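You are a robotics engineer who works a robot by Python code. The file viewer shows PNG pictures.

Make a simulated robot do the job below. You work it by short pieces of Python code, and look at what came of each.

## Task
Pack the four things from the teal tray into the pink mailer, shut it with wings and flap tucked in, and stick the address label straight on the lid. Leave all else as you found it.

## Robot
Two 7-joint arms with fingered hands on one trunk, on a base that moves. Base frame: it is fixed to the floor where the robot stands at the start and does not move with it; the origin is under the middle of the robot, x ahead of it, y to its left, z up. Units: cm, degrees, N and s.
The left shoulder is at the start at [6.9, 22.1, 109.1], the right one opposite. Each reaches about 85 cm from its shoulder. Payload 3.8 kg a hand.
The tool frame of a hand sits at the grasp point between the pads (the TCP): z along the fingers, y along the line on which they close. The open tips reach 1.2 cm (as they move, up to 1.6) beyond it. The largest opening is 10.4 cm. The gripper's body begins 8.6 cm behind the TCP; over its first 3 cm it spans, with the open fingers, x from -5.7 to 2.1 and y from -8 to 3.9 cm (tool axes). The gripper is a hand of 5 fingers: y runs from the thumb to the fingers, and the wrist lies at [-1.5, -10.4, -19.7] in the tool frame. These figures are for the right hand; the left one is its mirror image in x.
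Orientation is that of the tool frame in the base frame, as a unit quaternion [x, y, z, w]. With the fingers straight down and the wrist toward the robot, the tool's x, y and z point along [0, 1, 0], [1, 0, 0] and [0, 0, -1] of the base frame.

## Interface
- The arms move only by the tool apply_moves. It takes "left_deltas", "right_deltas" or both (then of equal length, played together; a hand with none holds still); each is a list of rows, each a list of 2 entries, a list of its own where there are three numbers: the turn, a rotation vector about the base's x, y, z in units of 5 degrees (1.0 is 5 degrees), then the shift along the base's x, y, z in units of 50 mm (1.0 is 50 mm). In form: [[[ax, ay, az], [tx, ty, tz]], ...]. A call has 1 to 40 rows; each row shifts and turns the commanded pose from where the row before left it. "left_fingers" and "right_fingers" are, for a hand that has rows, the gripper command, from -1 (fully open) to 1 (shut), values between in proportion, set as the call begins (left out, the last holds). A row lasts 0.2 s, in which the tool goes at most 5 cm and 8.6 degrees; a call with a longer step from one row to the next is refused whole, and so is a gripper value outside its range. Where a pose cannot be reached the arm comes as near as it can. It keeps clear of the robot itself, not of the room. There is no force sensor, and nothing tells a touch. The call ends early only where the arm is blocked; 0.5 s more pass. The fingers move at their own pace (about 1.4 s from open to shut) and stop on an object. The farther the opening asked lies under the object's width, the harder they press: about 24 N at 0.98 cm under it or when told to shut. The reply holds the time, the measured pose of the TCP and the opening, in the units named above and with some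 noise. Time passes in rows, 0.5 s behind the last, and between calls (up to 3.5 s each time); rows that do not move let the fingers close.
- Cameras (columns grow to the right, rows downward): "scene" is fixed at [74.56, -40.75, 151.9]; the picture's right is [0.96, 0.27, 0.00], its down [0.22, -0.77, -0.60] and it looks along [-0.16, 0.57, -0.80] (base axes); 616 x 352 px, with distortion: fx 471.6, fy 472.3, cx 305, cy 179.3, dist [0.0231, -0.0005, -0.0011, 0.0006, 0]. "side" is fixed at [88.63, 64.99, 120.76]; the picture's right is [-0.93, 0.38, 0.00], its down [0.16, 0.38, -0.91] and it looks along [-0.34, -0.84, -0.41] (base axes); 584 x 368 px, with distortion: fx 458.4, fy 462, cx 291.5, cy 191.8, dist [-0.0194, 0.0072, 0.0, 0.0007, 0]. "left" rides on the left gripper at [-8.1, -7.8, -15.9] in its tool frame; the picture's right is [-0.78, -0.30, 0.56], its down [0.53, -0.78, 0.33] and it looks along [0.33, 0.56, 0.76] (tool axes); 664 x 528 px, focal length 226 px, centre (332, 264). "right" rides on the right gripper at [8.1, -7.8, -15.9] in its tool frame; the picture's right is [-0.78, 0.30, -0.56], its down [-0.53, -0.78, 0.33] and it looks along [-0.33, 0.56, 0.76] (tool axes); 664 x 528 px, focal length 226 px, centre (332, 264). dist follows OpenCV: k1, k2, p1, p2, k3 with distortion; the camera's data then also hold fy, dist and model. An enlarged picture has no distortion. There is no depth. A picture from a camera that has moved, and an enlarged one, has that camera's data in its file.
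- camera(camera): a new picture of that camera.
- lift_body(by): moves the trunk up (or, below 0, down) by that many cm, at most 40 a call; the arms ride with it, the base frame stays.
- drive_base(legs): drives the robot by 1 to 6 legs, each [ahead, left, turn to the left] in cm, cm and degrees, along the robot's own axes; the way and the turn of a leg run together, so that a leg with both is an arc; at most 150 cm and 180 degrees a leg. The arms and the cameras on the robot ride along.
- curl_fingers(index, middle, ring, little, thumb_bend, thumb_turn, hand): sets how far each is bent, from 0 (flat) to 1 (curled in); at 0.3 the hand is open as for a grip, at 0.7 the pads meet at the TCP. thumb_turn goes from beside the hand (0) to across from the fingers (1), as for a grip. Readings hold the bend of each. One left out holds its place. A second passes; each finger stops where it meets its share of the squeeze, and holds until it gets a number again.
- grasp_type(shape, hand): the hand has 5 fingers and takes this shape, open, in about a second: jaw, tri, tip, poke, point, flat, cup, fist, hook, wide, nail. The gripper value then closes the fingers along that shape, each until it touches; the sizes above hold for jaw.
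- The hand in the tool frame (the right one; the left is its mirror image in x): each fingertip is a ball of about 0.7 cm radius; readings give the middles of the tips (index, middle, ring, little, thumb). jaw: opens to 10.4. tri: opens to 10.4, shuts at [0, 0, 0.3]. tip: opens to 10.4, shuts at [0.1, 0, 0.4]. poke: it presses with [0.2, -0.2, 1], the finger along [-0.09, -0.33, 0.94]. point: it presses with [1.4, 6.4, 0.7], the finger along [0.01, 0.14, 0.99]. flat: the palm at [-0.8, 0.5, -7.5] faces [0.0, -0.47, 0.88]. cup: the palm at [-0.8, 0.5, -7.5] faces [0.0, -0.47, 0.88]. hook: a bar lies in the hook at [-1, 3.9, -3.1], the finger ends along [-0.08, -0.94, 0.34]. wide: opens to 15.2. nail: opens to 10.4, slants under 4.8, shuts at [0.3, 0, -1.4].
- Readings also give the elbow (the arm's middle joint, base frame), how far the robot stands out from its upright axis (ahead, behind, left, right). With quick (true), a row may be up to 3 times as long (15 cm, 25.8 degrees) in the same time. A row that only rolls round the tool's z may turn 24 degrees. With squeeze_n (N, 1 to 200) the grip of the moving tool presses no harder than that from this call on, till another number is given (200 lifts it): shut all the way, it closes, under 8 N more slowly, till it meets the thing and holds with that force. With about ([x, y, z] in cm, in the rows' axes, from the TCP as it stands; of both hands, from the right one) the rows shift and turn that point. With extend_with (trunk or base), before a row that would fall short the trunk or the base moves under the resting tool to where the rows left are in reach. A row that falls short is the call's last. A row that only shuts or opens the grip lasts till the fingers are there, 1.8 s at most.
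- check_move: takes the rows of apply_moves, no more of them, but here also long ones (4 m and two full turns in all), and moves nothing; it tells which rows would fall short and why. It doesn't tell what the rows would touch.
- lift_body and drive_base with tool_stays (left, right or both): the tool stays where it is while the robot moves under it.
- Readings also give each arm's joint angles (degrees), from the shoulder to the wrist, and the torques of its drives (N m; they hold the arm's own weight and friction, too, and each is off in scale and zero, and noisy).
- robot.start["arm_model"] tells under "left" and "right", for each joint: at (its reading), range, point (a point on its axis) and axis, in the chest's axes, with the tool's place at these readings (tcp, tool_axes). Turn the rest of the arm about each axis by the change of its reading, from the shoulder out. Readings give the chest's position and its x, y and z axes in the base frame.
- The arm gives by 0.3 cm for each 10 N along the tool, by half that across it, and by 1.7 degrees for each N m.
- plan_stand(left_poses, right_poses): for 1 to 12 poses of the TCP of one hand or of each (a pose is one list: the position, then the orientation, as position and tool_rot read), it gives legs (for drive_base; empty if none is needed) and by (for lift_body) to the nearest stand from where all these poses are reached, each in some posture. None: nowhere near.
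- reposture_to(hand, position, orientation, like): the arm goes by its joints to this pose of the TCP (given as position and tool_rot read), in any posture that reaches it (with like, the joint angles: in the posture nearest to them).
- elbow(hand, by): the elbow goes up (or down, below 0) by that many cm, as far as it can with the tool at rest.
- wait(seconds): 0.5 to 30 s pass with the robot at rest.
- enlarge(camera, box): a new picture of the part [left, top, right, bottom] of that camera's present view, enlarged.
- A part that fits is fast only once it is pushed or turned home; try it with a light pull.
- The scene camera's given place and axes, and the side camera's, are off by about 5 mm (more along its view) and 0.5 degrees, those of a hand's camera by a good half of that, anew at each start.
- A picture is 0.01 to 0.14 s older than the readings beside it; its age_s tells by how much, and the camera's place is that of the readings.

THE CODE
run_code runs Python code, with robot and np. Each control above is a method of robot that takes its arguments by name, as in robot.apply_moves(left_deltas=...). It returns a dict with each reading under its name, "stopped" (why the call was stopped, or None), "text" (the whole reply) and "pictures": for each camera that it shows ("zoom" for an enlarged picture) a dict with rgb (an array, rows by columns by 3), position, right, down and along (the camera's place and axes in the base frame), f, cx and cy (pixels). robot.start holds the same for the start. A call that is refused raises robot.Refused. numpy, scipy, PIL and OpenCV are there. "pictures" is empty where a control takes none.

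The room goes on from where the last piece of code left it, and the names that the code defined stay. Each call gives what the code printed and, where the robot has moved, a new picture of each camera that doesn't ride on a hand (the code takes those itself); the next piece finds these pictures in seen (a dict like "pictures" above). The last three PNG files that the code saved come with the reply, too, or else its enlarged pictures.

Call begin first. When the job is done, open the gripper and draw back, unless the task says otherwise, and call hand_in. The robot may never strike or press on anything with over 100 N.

Request:
begin()

```text
The code runs in /workdir/runs/start0.
t: 0.0
left_position: [51.34, 18.65, 97.04]
left_tool_rot: [0.707, 0.707, 0.0, -0.001]
left_grip_width: 10.37
left_shape: jaw
left_bend: [0.3, 0.3, 0.3, 0.3, 0.3, 0.97]
left_fingertips: [[-0.62, 5.89, 0.3], [1.1, 5.91, 0.39], [2.8, 6.01, -0.01], [4.32, 5.73, -1.9], [0.01, -5.94, 0.17]]
left_joint angles: [53.2, 28.2, -17.4, 123.1, 31.4, -114.9, 31.9]
left_joint torques: [11.71, 1.4, 3.24, 2.98, -0.22, 0.52, 0.0]
left_elbow: [25.97, 34.71, 91.18]
right_position: [52.15, -21.27, 101.76]
right_tool_rot: [0.707, 0.707, 0.0, 0.0]
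right_grip_width: 10.35
right_shape: jaw
right_bend: [0.3, 0.3, 0.3, 0.3, 0.3, 0.97]
right_fingertips: [[0.62, 5.76, 0.3], [-1.1, 5.88, 0.43], [-2.78, 5.82, 0.0], [-4.28, 5.72, -1.94], [0.05, -5.88, 0.18]]
right_joint angles: [63.2, 35.3, -18.8, 118.4, 42.3, -115.0, 33.9]
right_joint torques: [9.59, 1.52, 7.78, 1.58, -0.62, 0.74, 0.13]
right_elbow: [27.64, -38.39, 96.12]
trunk travel left (down, up): [-17.5, 28.1]
robot x, y, heading: [0.15, -0.05, -0.3]
stands out: [59.8, 31.6, 42.3, 45.9]
chest position: [3.01, 0.07, 109.86]
chest axes: [[0.9785, 0.0, -0.2062], [0.0, 1.0, 0.0], [0.2062, 0.0, 0.9785]]
at 0 s; pictures: scene, side
```

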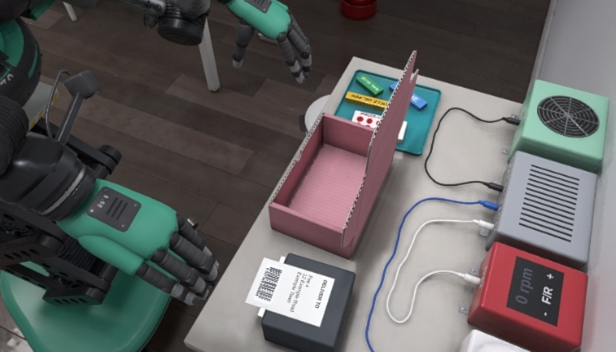

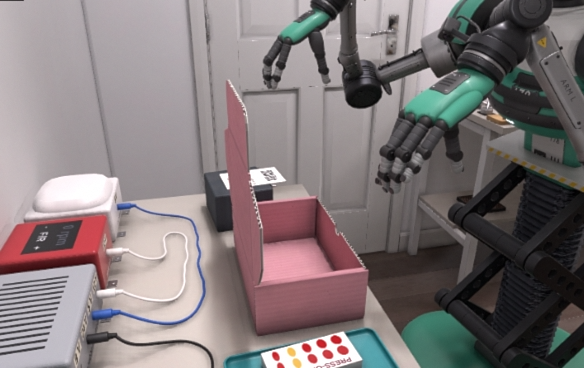

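```python
from PIL import Image
import cv2
print(robot.start.keys())
print(robot.start['arm_model'])
for k,v in robot.start['pictures'].items(): print(k,{a:b for a,b in v.items() if a!='rgb'})
def sv(p,name): Image.fromarray(p['rgb']).save(name)
r=robot.camera(camera='left'); sv(r['pictures']['left'],'l.png'); print({a:b for a,b in r['pictures']['left'].items() if a!='rgb'})
r=robot.camera(camera='right'); sv(r['pictures']['right'],'r.png')
r=robot.enlarge(camera='scene',box=[230,40,450,260]); sv(r['pictures']['zoom'],'z.png'); print({a:b for a,b in r['pictures']['zoom'].items() if a!='rgb'}, r['pictures']['zoom']['rgb'].shape)
print(r['text'])
```

```text
dict_keys(['stopped', 'text', 't', 'left_position', 'left_tool_rot', 'left_grip_width', 'left_shape', 'left_bend', 'left_fingertips', 'left_joint angles', 'left_joint torques', 'left_elbow', 'right_position', 'right_tool_rot', 'right_grip_width', 'right_shape', 'right_bend', 'right_fingertips', 'right_joint angles', 'right_joint torques', 'right_elbow', 'trunk travel left (down, up)', 'robot x, y, heading', 'stands out', 'chest position', 'chest axes', 'pictures', 'arm_model'])
{'left': {'at': [53.17, 28.21, -17.45, 123.14, 31.38, -114.95, 31.94], 'range': [[-66.0, 170.0], [-23.0, 147.0], [-147.0, 147.0], [2.0, 144.0], [-164.0, 164.0], [-115.0, 115.0], [-172.0, 172.0]], 'point': [[3.96, 15.21, 0.02], [3.96, 22.11, 0.02], [10.14, 26.25, -4.61], [26.59, 35.13, -13.39], [31.42, 30.84, -4.61], [35.61, 20.15, 14.51], [39.76, 20.15, 10.89]], 'axis': [[0.0, -1.0, 0.0], [0.5993, 0.0, 0.8005], [-0.7054, -0.4727, 0.5281], [0.1814, -0.8407, -0.5103], [-0.188, 0.4797, -0.8571], [-0.3478, -0.8486, -0.3986], [-0.7535, 0.0, 0.6574]], 'slides': [False, False, False, False, False, False, False], 'tcp': [49.9, 18.65, -2.64], 'tool_axes':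 [[0.0001, 1.0, 0.0001], [0.9785, -0.0001, 0.2061], [0.2061, 0.0, -0.9785]]}, 'right': {'at': [63.16, 35.32, -18.79, 118.39, 42.3, -115.01, 33.95], 'range': [[-66.0, 170.0], [-23.0, 147.0], [-147.0, 147.0], [2.0, 144.0], [-164.0, 164.0], [-115.0, 115.0], [-172.0, 172.0]], 'point': [[3.96, -15.21, 0.02], [3.96, -22.11, 0.02], [10.34, -27.18, -3.21], [26.98, -38.22, -8.48], [31.55, -34.04, 0.49], [35.48, -22.75, 19.32], [39.62, -22.75, 15.71]], 'axis': [[0.0, -1.0, 0.0], [-0.4513, 0.0, -0.8924], [0.7281, -0.5782, -0.3682], [-0.3431, -0.7724, 0.5345], [0.1758, 0.5062, 0.8443], [0.3673, -0.8295, 0.4208], [0.7534, 0.0, -0.6575]], 'slides': [False, False, False, False, False, False, False], 'tcp': [49.76, -21.25, 2.17], 'tool_axes': [[-0.0001, 1.0, -0.0001], [0.9786, 0.0001, 0.206], [0.206, -0.0001, -0.9786]]}}
scene {'position': array([ 74.56, -40.75, 151.9 ]), 'right': array([0.9615, 0.2748, 0.    ]), 'down': array([ 0.2203, -0.7707, -0.5979]), 'along': array([-0.1643,  0.5749, -0.8016]), 'f': 471.6, 'cx': 305.0, 'cy': 179.3, 'fy': 472.3, 'dist': array([ 0.0231, -0.0005, -0.0011,  0.0006,  0.    ]), 'model': 'radial', 'age_s': 0.101}
right {'position': array([ 44.4 , -13.18, 117.61]), 'right': array([ 0.2982, -0.7762,  0.5554]), 'down': array([-0.7769, -0.5354, -0.3311]), 'along': array([ 0.5544, -0.3328, -0.7628]), 'f': 226.4, 'cx': 332.0, 'cy': 264.0, 'age_s': 0.102}
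left {'position': array([ 43.44,  10.55, 112.95]), 'right': array([-0.2961, -0.7764, -0.5565]), 'down': array([-0.777 ,  0.5346, -0.3323]), 'along': array([ 0.5555,  0.334 , -0.7615]), 'f': 226.4, 'cx': 332.0, 'cy': 264.0, 'age_s': 0.094}
side {'position': array([ 88.63,  64.99, 120.76]), 'right': array([-0.9257,  0.3782,  0.    ]), 'down': array([ 0.1569,  0.3841, -0.9098]), 'along': array([-0.3441, -0.8423, -0.415 ]), 'f': 458.4, 'cx': 291.5, 'cy': 191.8, 'fy': 462.0, 'dist': array([-0.0194,  0.0072,  0.    ,  0.0007,  0.    ]), 'model': 'radial', 'age_s': 0.113}
{'position': array([ 43.44,  10.55, 112.95]), 'right': array([-0.2961, -0.7764, -0.5565]), 'down': array([-0.777 ,  0.5346, -0.3323]), 'along': array([ 0.5555,  0.334 , -0.7615]), 'f': 226.4, 'cx': 332.0, 'cy': 264.0, 'age_s': 0.094}
{'position': array([ 74.56, -40.75, 151.9 ]), 'right': array([0.9615, 0.2748, 0.    ]), 'down': array([ 0.2203, -0.7707, -0.5979]), 'along': array([-0.1643,  0.5749, -0.8016]), 'f': 759.1, 'cx': 251.8, 'cy': 223.1, 'age_s': 0.101} (353, 616, 3)
1.61 times; it has an f, cx and cy of its own
at 0 s; pictures: l.png, r.png, z.png
```

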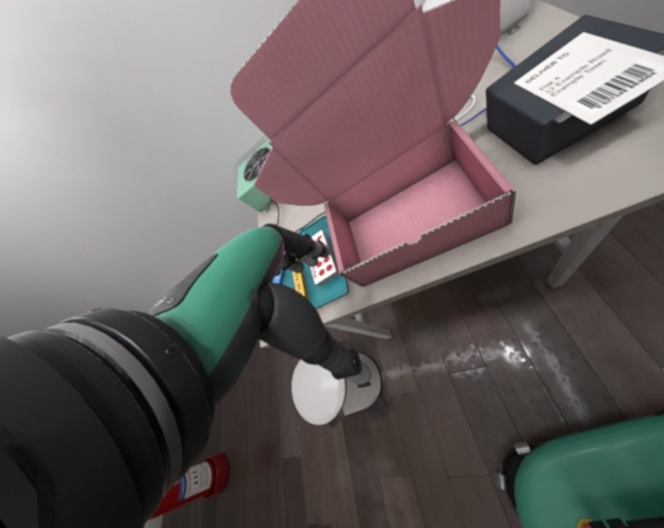

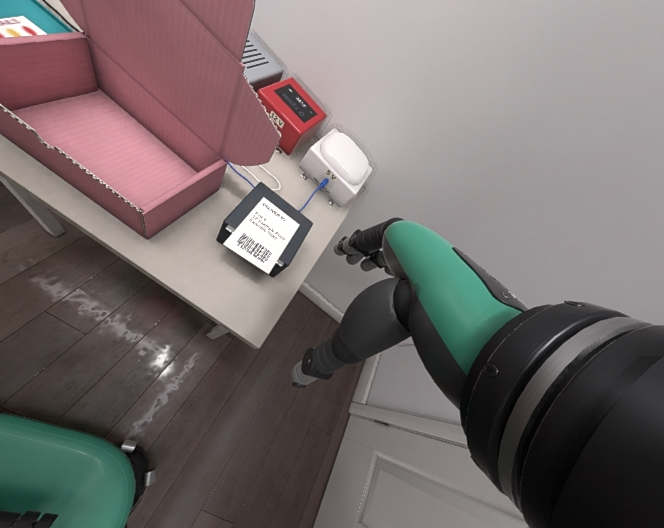

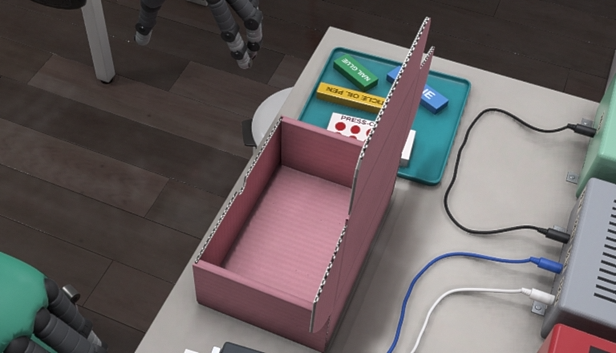

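```python
Z={}
def zoom(cam,box,name):
    r=robot.enlarge(camera=cam,box=box); p=r['pictures']['zoom']; Z[name]=p; sv(p,name+'.png'); return p
def cam(c,name):
    r=robot.camera(camera=c); p=r['pictures'][c]; Z[name]=p; sv(p,name+'.png'); return p
zoom('scene',[320,60,460,140],'a')
zoom('scene',[230,240,400,352],'b')
zoom('side',[180,60,420,368],'c')
```

```text
at 0 s; pictures: a.png, b.png, c.png
```

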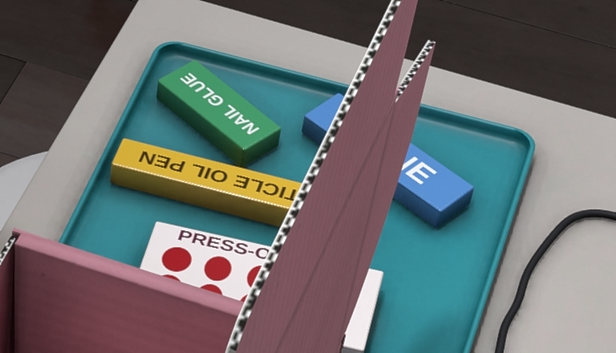

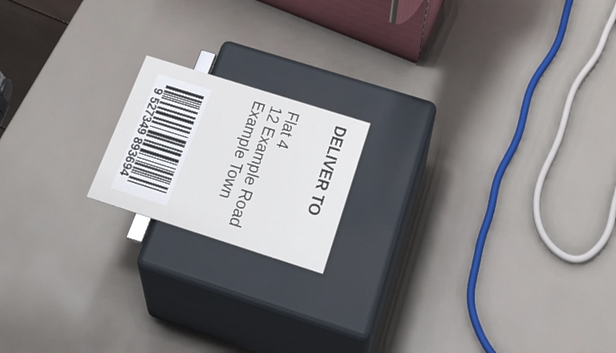

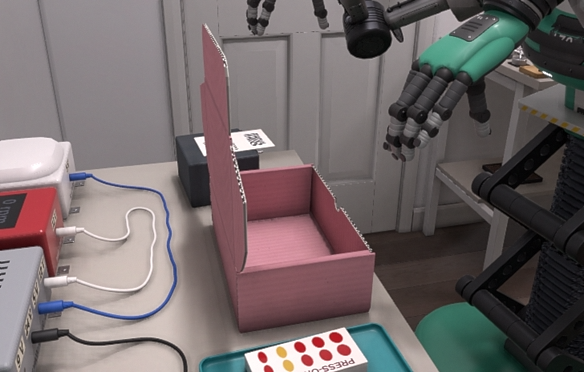

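```python
zoom('left',[210,0,540,300],'d')
zoom('right',[0,0,320,260],'e')
zoom('right',[190,160,340,290],'f')
```

```text
at 0 s; pictures: d.png, e.png, f.png
```

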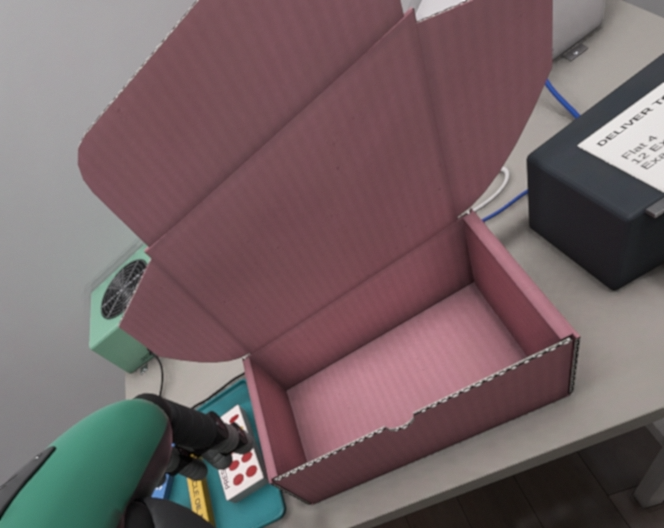

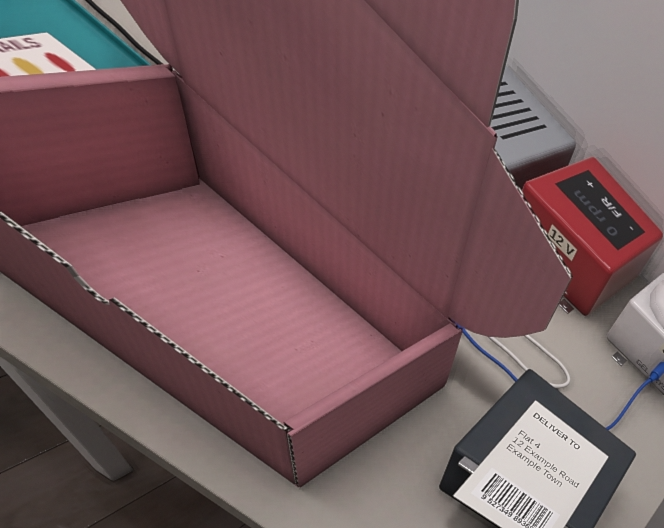

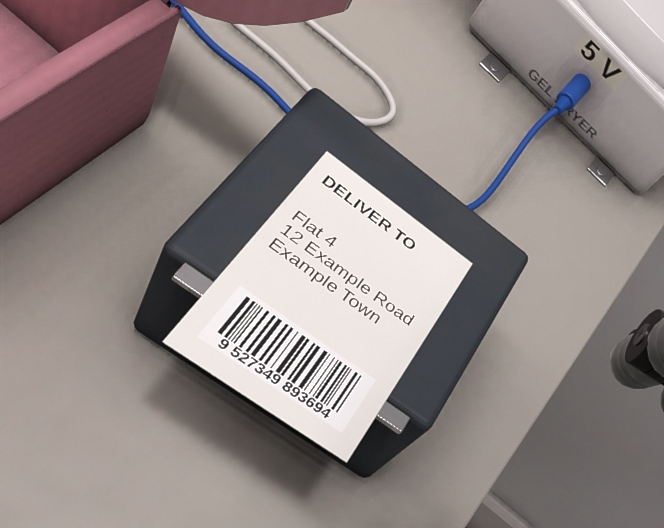

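```python
from scipy.spatial.transform import Rotation as Rot
np.set_printoptions(precision=2,suppress=True,linewidth=150)
def ray(p,uv):
    if isinstance(p,str): p=Z[p]
    fy=p.get('fy',p['f'])
    if 'dist' in p and p['dist'] is not None:
        K=np.array([[p['f'],0,p['cx']],[0,fy,p['cy']],[0,0,1]])
        x,y=cv2.undistortPoints(np.array([[uv]],float),K,np.array(p['dist'],float))[0,0]
    else:
        x=(uv[0]-p['cx'])/p['f']; y=(uv[1]-p['cy'])/fy
    d=p['along']+x*p['right']+y*p['down']
    return np.array(p['position'],float),d/np.linalg.norm(d)
def tri(*obs):
    A=np.zeros((3,3));b=np.zeros(3);rs=[]
    for p,uv in obs:
        o,d=ray(p,uv);M=np.eye(3)-np.outer(d,d);A+=M;b+=M@o;rs.append((o,M))
    X=np.linalg.solve(A,b)
    return X,np.array([np.linalg.norm(M@(X-o)) for o,M in rs])
def onz(p,uv,z):
    o,d=ray(p,uv); return o+d*(z-o[2])/d[2]
def onplane(p,uv,pt,n):
    o,d=ray(p,uv); return o+d*np.dot(np.array(pt)-o,n)/np.dot(d,n)
def proj(p,X):
    if isinstance(p,str): p=Z[p]
    v=np.array(X,float)-p['position']; z=v@p['along']
    x=v@p['right']/z;y=v@p['down']/z
    if 'dist' in p and p['dist'] is not None:
        k1,k2,p1,p2,k3=p['dist'];r2=x*x+y*y;s=1+k1*r2+k2*r2*r2
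        x,y=x*s+2*p1*x*y+p2*(r2+2*x*x),y*s+p1*(r2+2*y*y)+2*p2*x*y
    return np.array([p['cx']+p['f']*x,p['cy']+p.get('fy',p['f'])*y])
zoom('scene',[230,40,450,260],'z')
print('label')
for a,b in [((146,55),(163,342)),((370,123),(326,152)),((324,273),(472,263)),((87,197),(347,462))]:
    print(tri(('b',a),('f',b)))
print('box')
print('front right top',tri(('z',(194,264)),('d',(577,338)),('e',(290,431)),('c',(312,165))))
print('front right bot',tri(('z',(197,303)),('d',(573,393)),('e',(299,486))))
print('front left top',tri(('z',(281,117)),('d',(274,481)),('c',(374,253))))
print('front left bot',tri(('d',(310,504)),('c',(369,312))))
print('back left top',tri(('d',(246,358)),('c',(238,273)),('e',(172,66))))
print('back right top',tri(('d',(469,213)),('e',(459,326))))
print('back right inner bot',tri(('d',(472,283)),('c',(225,225))))
print('back left inner bot',tri(('d',(287,388)),('e',(200,182))))
print('lid right top',tri(('d',(412,12)),('e',(495,137))))
print('wing right tip',tri(('z',(311,332)),('e',(547,328))))
print('back right bottom',tri(('z',(326,351)),('e',(446,385)),('b',(417,62))))
```

```text
label
(array([ 59.2 , -10.38,  86.95]), array([0.18, 0.18]))
(array([ 70.41, -10.74,  86.52]), array([0.26, 0.26]))
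(array([ 70.17, -18.14,  86.45]), array([0.17, 0.17]))
(array([ 58.93, -17.72,  86.74]), array([0.07, 0.07]))
box
front right top (array([57.09, -0.84, 86.53]), array([0.29, 0.35, 0.61, 0.11]))
front right bot (array([57.1 , -1.01, 79.02]), array([0.32, 0.3 , 0.49]))
front left top (array([60.26, 21.68, 86.6 ]), array([0.43, 0.52, 0.25]))
front left bot (array([60.53, 21.86, 78.63]), array([0.28, 0.28]))
back left top (array([75.06, 19.16, 86.18]), array([0.17, 0.27, 0.42]))
back right top (array([72.61, -3.08, 85.36]), array([0.21, 0.21]))
back right inner bot (array([70.51, -1.26, 79.61]), array([0.33, 0.33]))
back left inner bot (array([74.78, 18.43, 78.84]), array([0.05, 0.05]))
lid right top (array([72.68, -2.14, 99.83]), array([0.17, 0.17]))
wing right tip (array([70.68, -8.99, 93.34]), array([0.27, 0.27]))
back right bottom (array([71.7 , -3.37, 79.7 ]), array([0.4 , 0.52, 0.16]))
at 0 s; pictures: z.png
```

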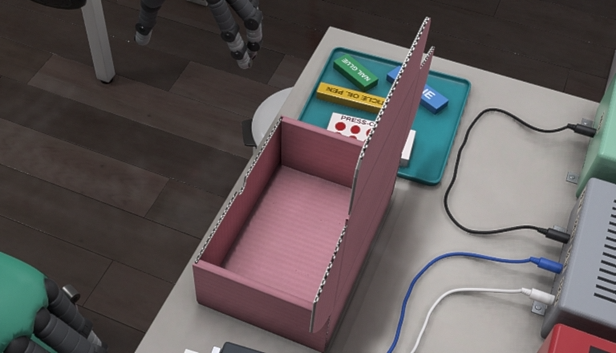

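```python
S={k:v for k,v in robot.start.items() if k!='pictures'}
def upd(r):
    for k,v in r.items():
        if k!='pictures': S[k]=v
    if r.get('stopped'): print('STOPPED:',r['stopped'])
    return r
def pose(h): return np.array(S[h+'_position'],float),Rot.from_quat(S[h+'_tool_rot'])
CMD={h:pose(h) for h in('left','right')}
def sync(h=None):
    for k in ([h] if h else ['left','right']): CMD[k]=pose(k)
def mkR(y,z):
    z=np.array(z,float);z/=np.linalg.norm(z);y=np.array(y,float);y-=z*(y@z);y/=np.linalg.norm(y)
    return Rot.from_matrix(np.c_[np.cross(y,z),y,z])
def Rz(a): return Rot.from_euler('z',a,degrees=True)
def Ry(a): return Rot.from_euler('y',a,degrees=True)
def Rx(a): return Rot.from_euler('x',a,degrees=True)
R0=mkR([1,0,0],[0,0,-1])
def rows_from(start,poses):
    p,R=start;rows=[]
    for q,Q in poses:
        rows.append([list(map(float,np.degrees((Q*R.inv()).as_rotvec())/5)),list(map(float,(np.array(q)-p)/5))]);p,R=np.array(q),Q
    return rows
def interp(a,b,n):
    rv=(b[1]*a[1].inv()).as_rotvec()
    return [(a[0]+(np.array(b[0])-a[0])*i/n,Rot.from_rotvec(rv*i/n)*a[1]) for i in range(1,n+1)]
def nsteps(a,b,v,w):
    return max(1,int(np.ceil(max(np.linalg.norm(np.array(b[0])-a[0])/v,np.degrees((b[1]*a[1].inv()).magnitude())/w))))
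def path(h,way,v=3,w=7):
    cur=CMD[h];out=[]
    for p,R in way:
        b=(np.array(p,float) if p is not None else cur[0],R if R is not None else cur[1])
        out+=interp(cur,b,nsteps(cur,b,v,w));cur=b
    return out
def rep(h):
    p,R=pose(h)
    print(h,'at',p,'err',p-CMD[h][0],'rot err',np.degrees((R*CMD[h][1].inv()).as_rotvec()),'grip',S[h+'_grip_width'],'q',S[h+'_joint angles'])
def play(L=None,Rr=None,lf=None,rf=None,quiet=False,**kw):
    n=max(len(L or []),len(Rr or []))
    if L: L=L+[L[-1]]*(n-len(L))
    if Rr: Rr=Rr+[Rr[-1]]*(n-len(Rr))
    for i in range(0,n,40):
        a=dict(kw)
        if L:
            a['left_deltas']=rows_from(CMD['left'],L[i:i+40])
            if lf is not None:a['left_fingers']=lf
        if Rr:
            a['right_deltas']=rows_from(CMD['right'],Rr[i:i+40])
            if rf is not None:a['right_fingers']=rf
        r=upd(robot.apply_moves(**a))
        if L: CMD['left']=L[i:i+40][-1]
        if Rr: CMD['right']=Rr[i:i+40][-1]
        if r['stopped']:
            print(r['text']);
            if L: rep('left');sync('left')
            if Rr: rep('right');sync('right')
            raise RuntimeError('stopped')
    if not quiet:
        if L: rep('left')
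        if Rr: rep('right')
    return r
def go(h,*way,v=3,w=7,f=None,**kw):
    P=path(h,way,v,w)
    return play(L=P,lf=f,**kw) if h=='left' else play(Rr=P,rf=f,**kw)
def chk(h,*way):
    P=path(h,way,15,25)
    r=robot.check_move(**{h+'_deltas':rows_from(CMD[h],P)});print(r['text'])
chk('left',([56,36,98],R0))
r=go('left',([56,36,98],R0))
print(r['text'])
cam('left','l1')
```

```text
every row is in reach
left fingertips at the last pose, as now bent (base frame): [[61.7, 35.4, 97.7], [61.8, 37.1, 97.6], [61.9, 38.8, 98.0], [61.6, 40.3, 99.9], [50.0, 36.0, 97.8]]
left at [55.88 35.96 98.1 ] err [-0.12 -0.04  0.1 ] rot err [0.   0.16 0.  ] grip 10.37 q [52.4, 53.2, -9.0, 105.2, 53.5, -95.5, 17.6]
t: 1.9
left_position: [55.88, 35.96, 98.1]
left_tool_rot: [0.707, 0.707, -0.001, -0.001]
left_grip_width: 10.37
left_shape: jaw
left_bend: [0.3, 0.3, 0.3, 0.3, 0.3, 0.97]
left_fingertips: [[-0.62, 5.89, 0.3], [1.1, 5.91, 0.39], [2.8, 6.01, -0.01], [4.32, 5.73, -1.9], [0.01, -5.94, 0.17]]
left_joint angles: [52.4, 53.2, -9.0, 105.2, 53.5, -95.5, 17.6]
left_joint torques: [10.68, 6.38, 4.96, 3.28, -0.19, 0.65, 0.06]
left_elbow: [20.57, 45.15, 97.36]
right_position: [52.18, -21.28, 101.71]
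right_tool_rot: [0.707, 0.707, 0.0, 0.0]
right_grip_width: 10.35
right_shape: jaw
right_bend: [0.3, 0.3, 0.3, 0.3, 0.3, 0.97]
right_fingertips: [[0.62, 5.76, 0.3], [-1.1, 5.88, 0.43], [-2.78, 5.82, 0.0], [-4.28, 5.72, -1.94], [0.05, -5.88, 0.18]]
right_joint angles: [63.1, 35.3, -18.8, 118.3, 42.3, -115.0, 33.9]
right_joint torques: [9.79, 1.27, 8.0, 1.65, -0.62, 0.68, 0.02]
right_elbow: [27.77, -38.12, 96.05]
left joints allow a turn about the tool's z of: [110.0, -150.0]
trunk travel left (down, up): [-17.5, 28.1]
robot x, y, heading: [0.15, -0.05, -0.3]
stands out: [63.5, 31.6, 52.8, 45.9]
chest position: [3.01, 0.06, 109.85]
chest axes: [[0.9785, 0.0, -0.2063], [0.0, 1.0, 0.0001], [0.2063, -0.0001, 0.9785]]
at 2 s; pictures: scene, side, l1.png
```

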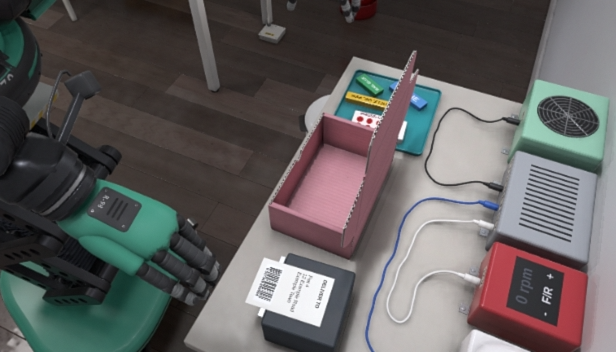

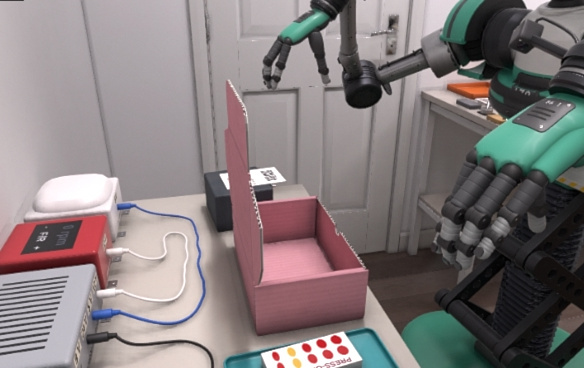

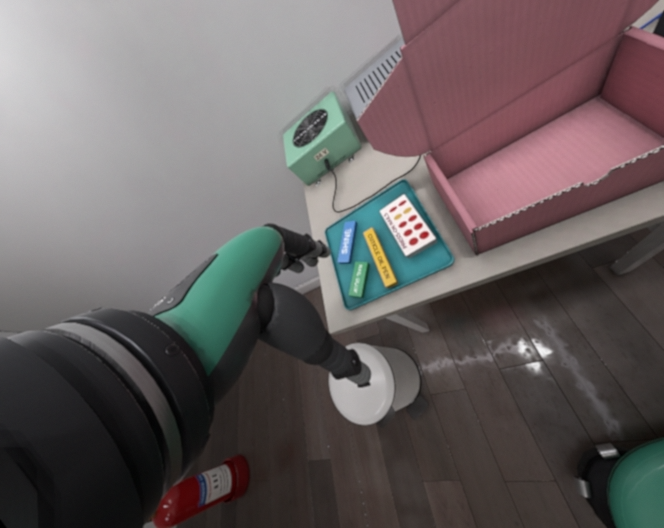

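```python
zoom('left',[320,175,460,315],'t1')
go('left',([60,49,97],R0))
cam('left','l2')
print(proj('l2',[70,36,80]))
u,v=proj('l2',[70,36,80])
zoom('left',[int(u-75),int(v-75),int(u+75),int(v+75)],'t2')
zoom('side',[210,300,410,368],'t3')
```

```text
left at [60.13 49.02 96.91] err [ 0.13  0.02 -0.09] rot err [ 0.08  0.08 -0.16] grip 10.37 q [60.1, 54.5, -8.9, 78.4, 55.2, -87.2, -4.4]
[447.19 225.08]
at 3 s; pictures: scene, side, l2.png, t2.png, t3.png
```

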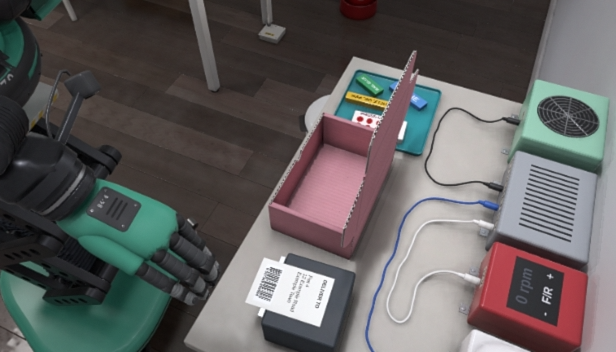

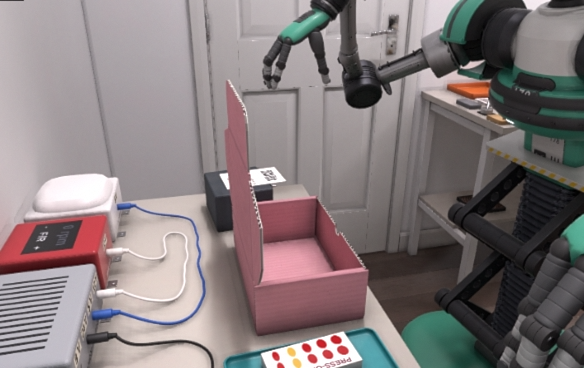

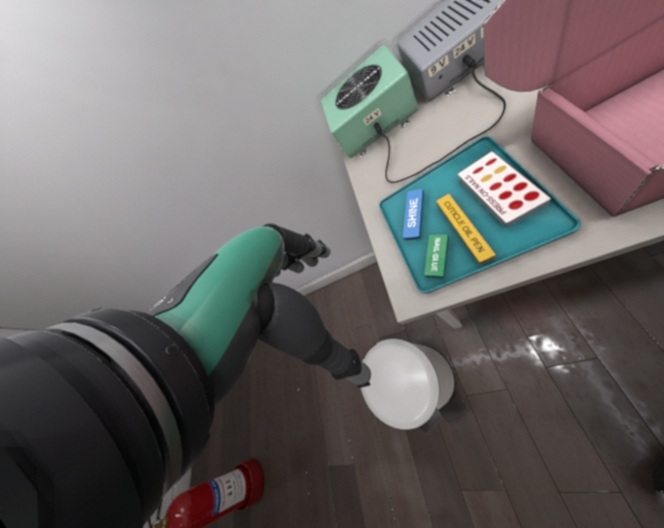

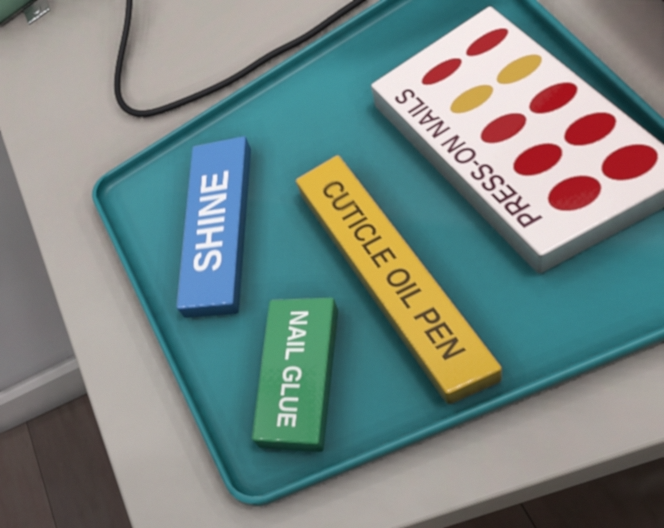

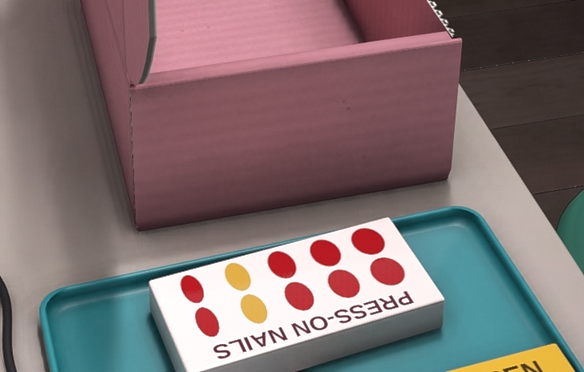

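View /workdir/runs/start0/t1.png

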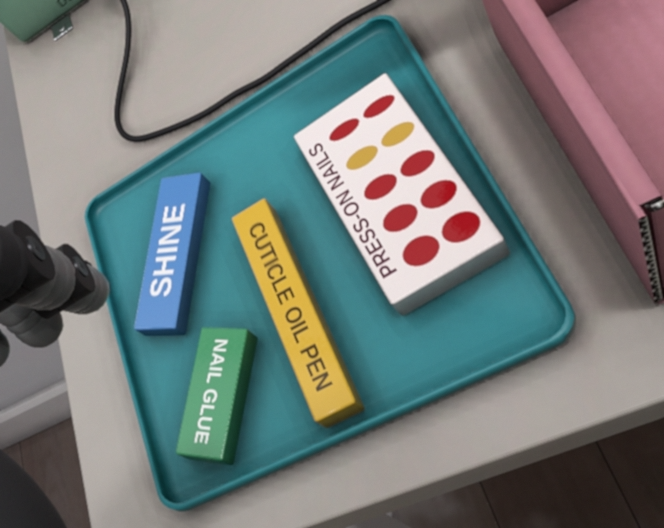

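```python
print('nails')
print(tri(('t1',(386,74)),('t2',(490,7)),('t3',(149,281))))
print(tri(('t1',(294,137)),('t2',(372,86)),('a',(383,271))))
print(tri(('t1',(394,304)),('t2',(541,258)),('t3',(444,299)),('a',(156,222))))
print(tri(('t1',(503,238)),('t3',(388,218))))
print('nails bottom',tri(('t1',(403,315)),('t2',(541,273)),('t3',(441,328))))
print('pen')
print(tri(('t1',(317,419)),('t2',(448,393)),('a',(123,139))))
print(tri(('t1',(357,402)),('t2',(501,370)),('a',(112,165))))
print(tri(('t1',(232,216)),('t2',(296,180))))
print(tri(('t1',(265,198)),('t2',(338,155))))
print('pen bottom',tri(('t1',(363,409)),('t2',(499,383)),('a',(112,183))))
print('glue')
print(tri(('t1',(177,453)),('t2',(252,441)),('a',(194,60))))
print(tri(('t1',(222,459)),('t2',(320,445)),('a',(158,81))))
print(tri(('t1',(203,328)),('t2',(271,299)),('a',(280,127))))
print(tri(('t1',(247,329)),('t2',(334,297)),('a',(243,149))))
print('glue bottom',tri(('t1',(233,463)),('t2',(323,450)),('a',(158,98))))
print('shine')
print(tri(('t1',(134,328)),('t2',(177,308)),('a',(338,93))))
print(tri(('t1',(175,330)),('t2',(235,305)),('a',(304,115))))
print(tri(('t1',(163,177)),('t2',(194,145)),('a',(474,188))))
print(tri(('t1',(201,173)),('t2',(246,137)),('a',(440,212))))
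print('shine bottom',tri(('t1',(210,186)),('a',(437,228))))
print('tray')
print(tri(('t1',(172,508)),('t2',(243,502)),('a',(163,43))))
print(tri(('t1',(87,207)),('t2',(95,187)),('a',(532,135))))
print(tri(('t1',(573,330)),('t3',(474,210))))
print(tri(('t1',(390,16)),('t3',(46,293))))
print('table corner',tri(('l1',(331,335)),('l2',(401,323)),('z',(331,27))))
```

```text
nails
(array([76.13, 25.09, 80.43]), array([0.09, 0.31, 0.27]))
(array([76.09, 30.27, 80.63]), array([0.25, 0.18, 0.15]))
(array([65.42, 30.51, 80.69]), array([0.27, 0.33, 0.17, 0.22]))
(array([65.41, 25.37, 80.7 ]), array([0., 0.]))
nails bottom (array([65.59, 30.44, 79.06]), array([0.17, 0.23, 0.09]))
pen
(array([62.62, 35.66, 80.78]), array([0.34, 0.32, 0.19]))
(array([62.48, 33.89, 80.61]), array([0.32, 0.31, 0.19]))
(array([75.18, 34.76, 79.3 ]), array([0.13, 0.13]))
(array([74.96, 32.86, 79.32]), array([0.07, 0.07]))
pen bottom (array([62.55, 33.97, 79.37]), array([0.31, 0.29, 0.18]))
glue
(array([64.72, 42.19, 80.83]), array([0.38, 0.29, 0.14]))
(array([63.29, 40.23, 80.79]), array([0.32, 0.25, 0.12]))
(array([69.75, 38.54, 80.75]), array([0.32, 0.21, 0.14]))
(array([68.32, 36.62, 80.7 ]), array([0.28, 0.22, 0.1 ]))
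glue bottom (array([63.39, 40.22, 79.69]), array([0.32, 0.26, 0.13]))
shine
(array([72.07, 41.88, 80.63]), array([0.33, 0.22, 0.18]))
(array([70.66, 39.89, 80.55]), array([0.27, 0.17, 0.19]))
(array([79.48, 37.14, 80.38]), array([0.31, 0.19, 0.24]))
(array([78.12, 35.2 , 80.28]), array([0.27, 0.19, 0.21]))
shine bottom (array([78.14, 35.18, 79.25]), array([0.22, 0.22]))
tray
(array([62.85, 43.73, 80.22]), array([0.43, 0.33, 0.17]))
(array([81.73, 42.12, 79.83]), array([0.33, 0.25, 0.41]))
(array([61.03, 25.35, 79.7 ]), array([0.04, 0.04]))
(array([79.96, 23.01, 79.46]), array([0.2, 0.2]))
table corner (array([60.84, 48.77, 79.36]), array([0.36, 0.11, 0.35]))
at 3 s; pictures: none, as the robot has not moved
```

```python
print('pen far',onz('t1',(232,216),80.55),onz('t1',(265,198),80.55),onz('t2',(296,180),80.55),onz('t2',(338,155),80.55))
print('pen near',onz('t1',(317,419),80.55),onz('t1',(357,402),80.55),onz('t2',(448,393),80.55),onz('t2',(501,370),80.55))
print('bin top',tri(('l1',(362,383)),('l2',(400,384))), 'bin base',onz('l1',(420,385),0))
print('leg foot',onz('l1',(426,328),0),onz('l2',(457,325),0),onz('l1',(618,270),0))
print('wheel',onz('l1',(590,452),10),onz('l1',(610,480),20),onz('l2',(660,480),10))
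sc=robot.start['pictures']['scene']
print('base',onz(sc,(165,310),25),onz(sc,(150,345),25))
print('table edge',onz(sc,(186,343),78.8),onz(sc,(353,57),78.8))
def P7(p,R): return list(map(float,p))+list(map(float,R.as_quat()))
poses=[P7([75.1,38.5,80],Rz(-122)*R0),P7([66.5,39.4,80],Rz(-126)*R0),P7([68,34.3,80],Rz(-94)*R0),P7([69,27.8,80],Rz(-91)*R0),P7([65,4,80],Rz(-98)*R0),P7([65,15,80],Rz(-98)*R0),P7([65,15,92],Rz(-98)*R0),P7([75,38,92],Rz(-122)*R0)]
print(robot.plan_stand(left_poses=poses)['text'])
```

```text
pen far [74.37 34.51 80.55] [74.1  32.69 80.55] [74.18 35.03 80.55] [74.04 33.19 80.55]
pen near [62.83 35.39 80.55] [62.58 33.58 80.55] [62.77 35.93 80.55] [62.59 34.18 80.55]
bin top (array([56.11, 67.45, 36.56]), array([0.26, 0.26])) bin base [50.54 59.45  0.  ]
leg foot [70.38 45.15  0.  ] [69.85 45.84  0.  ] [ 60.45 -20.86   0.  ]
wheel [21.46 21.48 10.  ] [18.73 22.3  20.  ] [18.55 25.73 10.  ]
base [23.6 -3.9 25. ] [ 24.07 -13.7   25.  ]
table edge [ 50.63 -23.4   78.8 ] [60.6  49.81 78.8 ]
legs: [[30.0, 7.5, 0.0]]
by: 0.0
at 3 s; pictures: scene, side
```

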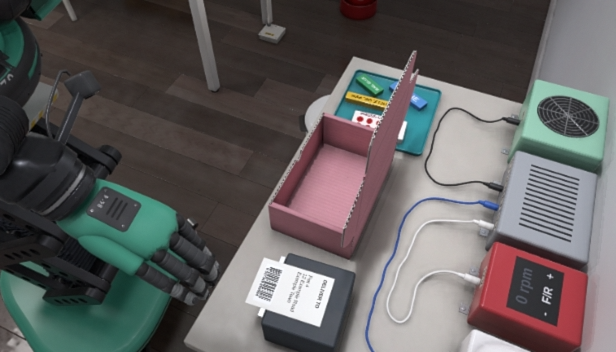

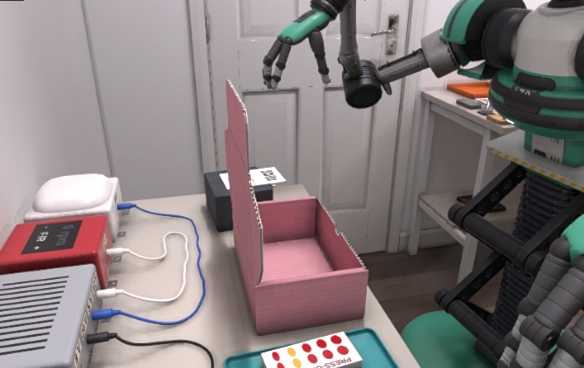

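```python
from scipy.optimize import least_squares
AM=robot.start['arm_model']
def fk_chest(h,q):
    m=AM[h];Rm=np.eye(3);t=np.zeros(3);pts=[]
    for i in range(7):
        a=np.array(m['axis'][i]);a=a/np.linalg.norm(a);p=np.array(m['point'][i])
        pts.append(Rm@p+t)
        th=np.radians(q[i]-m['at'][i]);K=np.array([[0,-a[2],a[1]],[a[2],0,-a[0]],[-a[1],a[0],0]])
        Ri=np.eye(3)+np.sin(th)*K+(1-np.cos(th))*K@K
        t=Rm@(p-Ri@p)+t;Rm=Rm@Ri
    return Rm@np.array(m['tcp'])+t,Rm@np.array(m['tool_axes']).T,np.array(pts)
def chest(): return np.array(S['chest position'],float),np.array(S['chest axes'],float).T
def fk(h,q,ch=None):
    c,C=ch or chest();p,Rm,pts=fk_chest(h,q);return c+C@p,C@Rm,c+pts@C.T
print(fk('left',S['left_joint angles'])[:2],S['left_position'],S['left_elbow'],fk('left',S['left_joint angles'])[2])
def ik(h,p,R,ch=None,q0=None,wreg=0.002):
    rg=np.array(AM[h]['range']);q0=np.array(q0 if q0 is not None else S[h+'_joint angles'],float);q0=np.clip(q0,rg[:,0]+1,rg[:,1]-1);Rm=R.as_matrix()
    def f(q):
        a,B,_=fk(h,q,ch);return np.r_[a-p,np.degrees(Rot.from_matrix(B@Rm.T).as_rotvec())*0.5,wreg*(q-q0)]
    s=least_squares(f,q0,bounds=(rg[:,0],rg[:,1]),max_nfev=60);return s.x,np.linalg.norm(s.fun[:6])
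def chest_at(dx,dy,dh=0,dz=0):
    c=np.array([3.01,0.06,109.85+dz]);C=np.array([[0.9785,0,-0.2063],[0,1,0],[0.2063,0,0.9785]]).T
    M=Rz(dh).as_matrix();return M@c+[dx,dy,0],M@C
for st in [(20,5,0,0),(25,5,0,0),(25,5,-8,0),(22,5,-8,-5),(22,10,-8,-8)]:
    print(st)
    for P in poses:
        q,e=ik('left',np.array(P[:3]),Rot.from_quat(P[3:]),chest_at(*st));print('  ',q.round(0),round(e,2))
```

```text
(array([60.06, 49.04, 96.91]), array([[ 0.,  1.,  0.],
       [ 1., -0., -0.],
       [-0.,  0., -1.]])) [60.13, 49.02, 96.91] [21.61, 45.69, 99.65] [[  6.89  15.27 109.06]
 [  6.89  22.17 109.07]
 [ 10.68  29.3  105.67]
 [ 21.76  45.68  99.7 ]
 [ 31.21  48.88 104.08]
 [ 49.58  50.58 116.61]
 [ 52.91  50.57 112.22]]
(20, 5, 0, 0)
   [  71.   36.  -35.   48.   81. -115. -115.] 0.0
   [  51.   51.  -27.   78.   93. -115. -107.] 0.0
   [  37.   45.  -11.   91.   86. -102.  -75.] 0.0
   [ 40.  41. -17.  96.  83. -96. -65.] 0.0
   [ 50.  21. -42. 101.  70. -88. -44.] 0.0
   [ 43.  34. -31. 106.  79. -92. -53.] 0.0
   [  56.   31.  -26.  108.   87. -104.  -41.] 0.0
   [  92.   45.  -63.   53.  108. -115. -106.] 0.01
(25, 5, 0, 0)
   [  57.   44.  -29.   69.   88. -115. -106.] 0.0
   [  36.   55.  -15.   92.   95. -115. -103.] 0.0
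   [  24.   48.   -2.  103.   88. -101.  -72.] 0.0
   [ 29.  47. -12. 108.  86. -94. -61.] 0.0
   [ 46.  26. -44. 113.  70. -86. -38.] 0.0
   [ 37.  40. -30. 118.  80. -89. -49.] 0.0
   [  51.   36.  -25.  120.   90. -101.  -36.] 0.0
   [  80.   54.  -50.   73.  109. -115.  -97.] 0.0
(25, 5, -8, 0)
   [  41.   54.  -13.   77.   91. -115. -105.] 0.0
   [  13.   58.    8.   98.   96. -115. -103.] 0.0
   [   9.   42.   20.  109.   84. -108.  -73.] 0.0
   [ 12.  45.   9. 114.  84. -98. -62.] 0.0
   [ 40.  36. -38. 120.  71. -84. -35.] 0.0
   [ 24.  50. -18. 124.  83. -84. -47.] 0.0
   [ 40.  46. -13. 127.  93. -99. -34.] 0.0
   [  65.   67.  -35.   81.  111. -115.  -95.] 0.0
(22, 5, -8, -5)
   [  59.   57.  -30.   70.   98. -115. -104.] 0.0
   [  29.   65.   -4.   93.  104. -115. -100.] 0.0
   [  21.   46.   15.  104.   88. -111.  -68.] 0.0
   [  25.   47.    4.  109.   88. -102.  -58.] 0.0
   [ 47.  32. -34. 116.  75. -90. -33.] 0.0
   [ 35.  46. -18. 120.  86. -93. -44.] 0.0
   [  53.   42.  -15.  119.   95. -106.  -31.] 0.0
   [  95.   65.  -66.   70.  119. -115.  -98.] 0.01
(22, 10, -8, -8)
   [  61.   54.  -30.   77.  100. -115.  -94.] 0.0
   [  36.   63.   -9.   99.  107. -115.  -90.] 0.0
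   [  27.   47.    8.  110.   91. -109.  -58.] 0.0
   [  33.   48.   -4.  113.   89. -100.  -48.] 0.0
   [ 55.  24. -39. 112.  73. -93. -27.] 0.0
   [ 45.  40. -25. 119.  84. -95. -36.] 0.0
   [  63.   34.  -22.  116.   93. -107.  -24.] 0.0
   [  95.   61.  -61.   74.  120. -115.  -88.] 0.0
at 3 s; pictures: none, as the robot has not moved
```

```python
chk('right',([42,-42,98],R0))
go('right',([42,-42,98],R0))
go('left',([60,47,97],Rz(-40)*R0))
r=upd(robot.drive_base(legs=[[24,5,0]],tool_stays='left'));print(r['text']);sync()
for sh in ['tri','tip','nail','jaw']:
    r=upd(robot.grasp_type(shape=sh,hand='left'));print(sh,S['left_fingertips'],S['left_bend'],S['left_grip_width'])
```

```text
every row is in reach
right fingertips at the last pose, as now bent (base frame): [[47.8, -41.4, 97.7], [47.9, -43.1, 97.6], [47.9, -44.8, 98.0], [47.7, -46.3, 99.9], [36.1, -42.0, 97.8]]
right at [ 42.01 -42.07  98.  ] err [ 0.01 -0.07  0.  ] rot err [0. 0. 0.] grip 10.35 q [10.6, 55.4, 38.7, 125.5, 65.4, -101.2, 11.1]
left at [60.05 46.98 96.96] err [ 0.05 -0.02 -0.04] rot err [-0.2   0.16 -0.1 ] grip 10.37 q [73.3, 49.1, -12.6, 58.3, 70.2, -97.3, -48.2]
t: 12.8
left_position: [60.03, 46.85, 96.84]
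left_tool_rot: [0.907, 0.422, -0.002, 0.001]
left_grip_width: 10.37
left_shape: jaw
left_bend: [0.3, 0.3, 0.3, 0.3, 0.3, 0.97]
left_fingertips: [[-0.62, 5.89, 0.3], [1.1, 5.91, 0.39], [2.8, 6.01, -0.01], [4.32, 5.73, -1.9], [0.01, -5.94, 0.17]]
left_joint angles: [11.0, 48.2, 48.1, 119.9, 87.0, -113.0, -27.3]
left_joint torques: [4.85, 10.51, 2.85, 2.23, 0.46, 0.56, 0.01]
left_elbow: [32.6, 50.36, 91.37]
right_position: [65.82, -37.42, 97.91]
right_tool_rot: [0.708, 0.706, -0.001, -0.001]
right_grip_width: 10.35
right_shape: jaw
right_bend: [0.3, 0.3, 0.3, 0.3, 0.3, 0.97]
right_fingertips: [[0.62, 5.76, 0.3], [-1.1, 5.88, 0.43], [-2.78, 5.82, 0.0], [-4.28, 5.72, -1.94], [0.05, -5.88, 0.18]]
right_joint angles: [10.9, 55.6, 38.7, 125.3, 65.6, -101.3, 11.2]
right_joint torques: [5.07, 7.12, 8.66, 1.57, -0.26, 0.88, -0.02]
right_elbow: [32.52, -42.33, 94.15]
trunk travel left (down, up): [-17.4, 28.2]
robot x, y, heading: [24.14, 4.91, -0.2]
stands out: [49.7, 38.6, 55.0, 54.3]
chest position: [26.95, 4.9, 109.82]
chest axes: [[0.9782, -0.003, -0.2074], [0.0032, 1.0, 0.0004], [0.2074, -0.0011, 0.9783]]
tri [[-0.83, 5.78, 0.27], [0.85, 5.84, 0.43], [2.5, -0.74, -5.35], [3.62, -0.87, -5.51], [0.01, -5.94, 0.17]] [0.31, 0.3, 0.94, 0.92, 0.3, 0.97] 10.18
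tip [[0.0, 5.58, 0.3], [0.94, -0.31, -4.57], [2.51, -0.67, -5.44], [3.67, -0.9, -6.09], [0.01, -5.94, 0.17]] [0.31, 0.92, 0.95, 0.95, 0.3, 0.97] 10.19
nail [[0.0, 5.58, 0.3], [0.93, -0.45, -4.73], [2.51, -0.67, -5.44], [3.66, -0.84, -6.12], [0.04, -5.97, 0.18]] [0.31, 0.93, 0.95, 0.96, 0.3, 0.97] 10.2
jaw [[-0.62, 5.71, 0.31], [1.06, 5.58, 0.37], [2.71, 5.1, 0.23], [4.42, 4.71, -1.45], [0.04, -5.97, 0.18]] [0.31, 0.32, 0.36, 0.41, 0.3, 0.97] 10.19
at 16 s; pictures: scene, side
```

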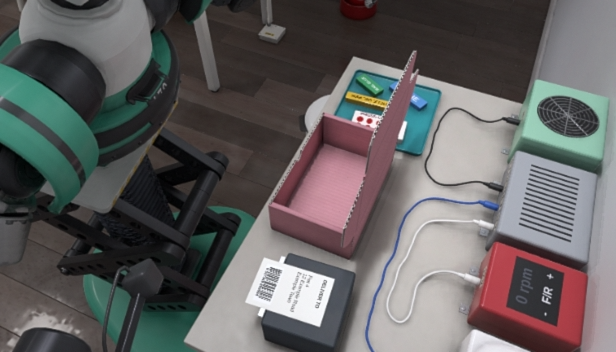

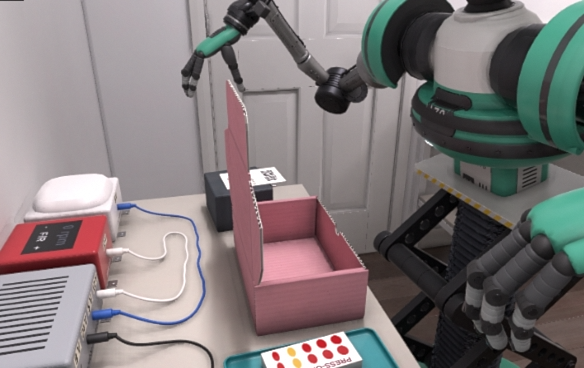

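```python
def fw(w): return float(np.clip(1-2*w/10.4,-1,1))
def tips(h):
    p,R=pose(h);return p+R.apply(np.array(S[h+'_fingertips']))
def zat(c,X,half,name):
    p=robot.camera(camera=c)['pictures'][c]
    u,v=proj(p,X);H,W=p['rgb'].shape[:2]
    hw=half*W/H
    l=int(np.clip(u-hw,0,W-2*hw));t=int(np.clip(v-half,0,H-2*half))
    q=zoom(c,[l,t,int(l+2*hw),int(t+2*half)],name)
    if c in('left','right'): q['tool']=pose(c)
    q['cam']=c
    return q
upd(robot.grasp_type(shape='tri',hand='left'))
def tiltR(yaw,t): return Rz(yaw)*R0*Ry(t)
Rg=tiltR(-125.8,8)
print(Rg.as_matrix())
chk('left',([66.5,39.4,92],Rg),([66.5,39.4,80.7],Rg))
go('left',([66.5,39.4,92],Rg),f=fw(4.6))
print(S['left_fingertips'],S['left_elbow'])
cam('left','l3');zat('left',[70,35,80],90,'t4')
```

```text
[[ 0.8  -0.58  0.11]
 [-0.58 -0.81 -0.08]
 [ 0.14  0.   -0.99]]
every row is in reach
left fingertips at the last pose, as now bent (base frame): [[62.5, 35.2, 80.4], [63.9, 34.1, 80.6], [68.4, 39.0, 86.4], [69.3, 38.5, 86.9], [70.0, 44.2, 80.6]]
left at [66.57 39.4  92.26] err [0.07 0.   0.26] rot err [-0.21  0.23 -0.29] grip 4.62 q [52.8, 68.3, -24.5, 94.9, 115.2, -111.8, -99.6]
[[-0.89, 3.07, 0.44], [0.94, 2.98, 0.38], [2.43, -0.76, -5.6], [3.64, -0.85, -6.26], [0.05, -3.12, 0.25]] [41.06, 53.65, 102.04]
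at 20 s; pictures: scene, side, l3.png, t4.png
```

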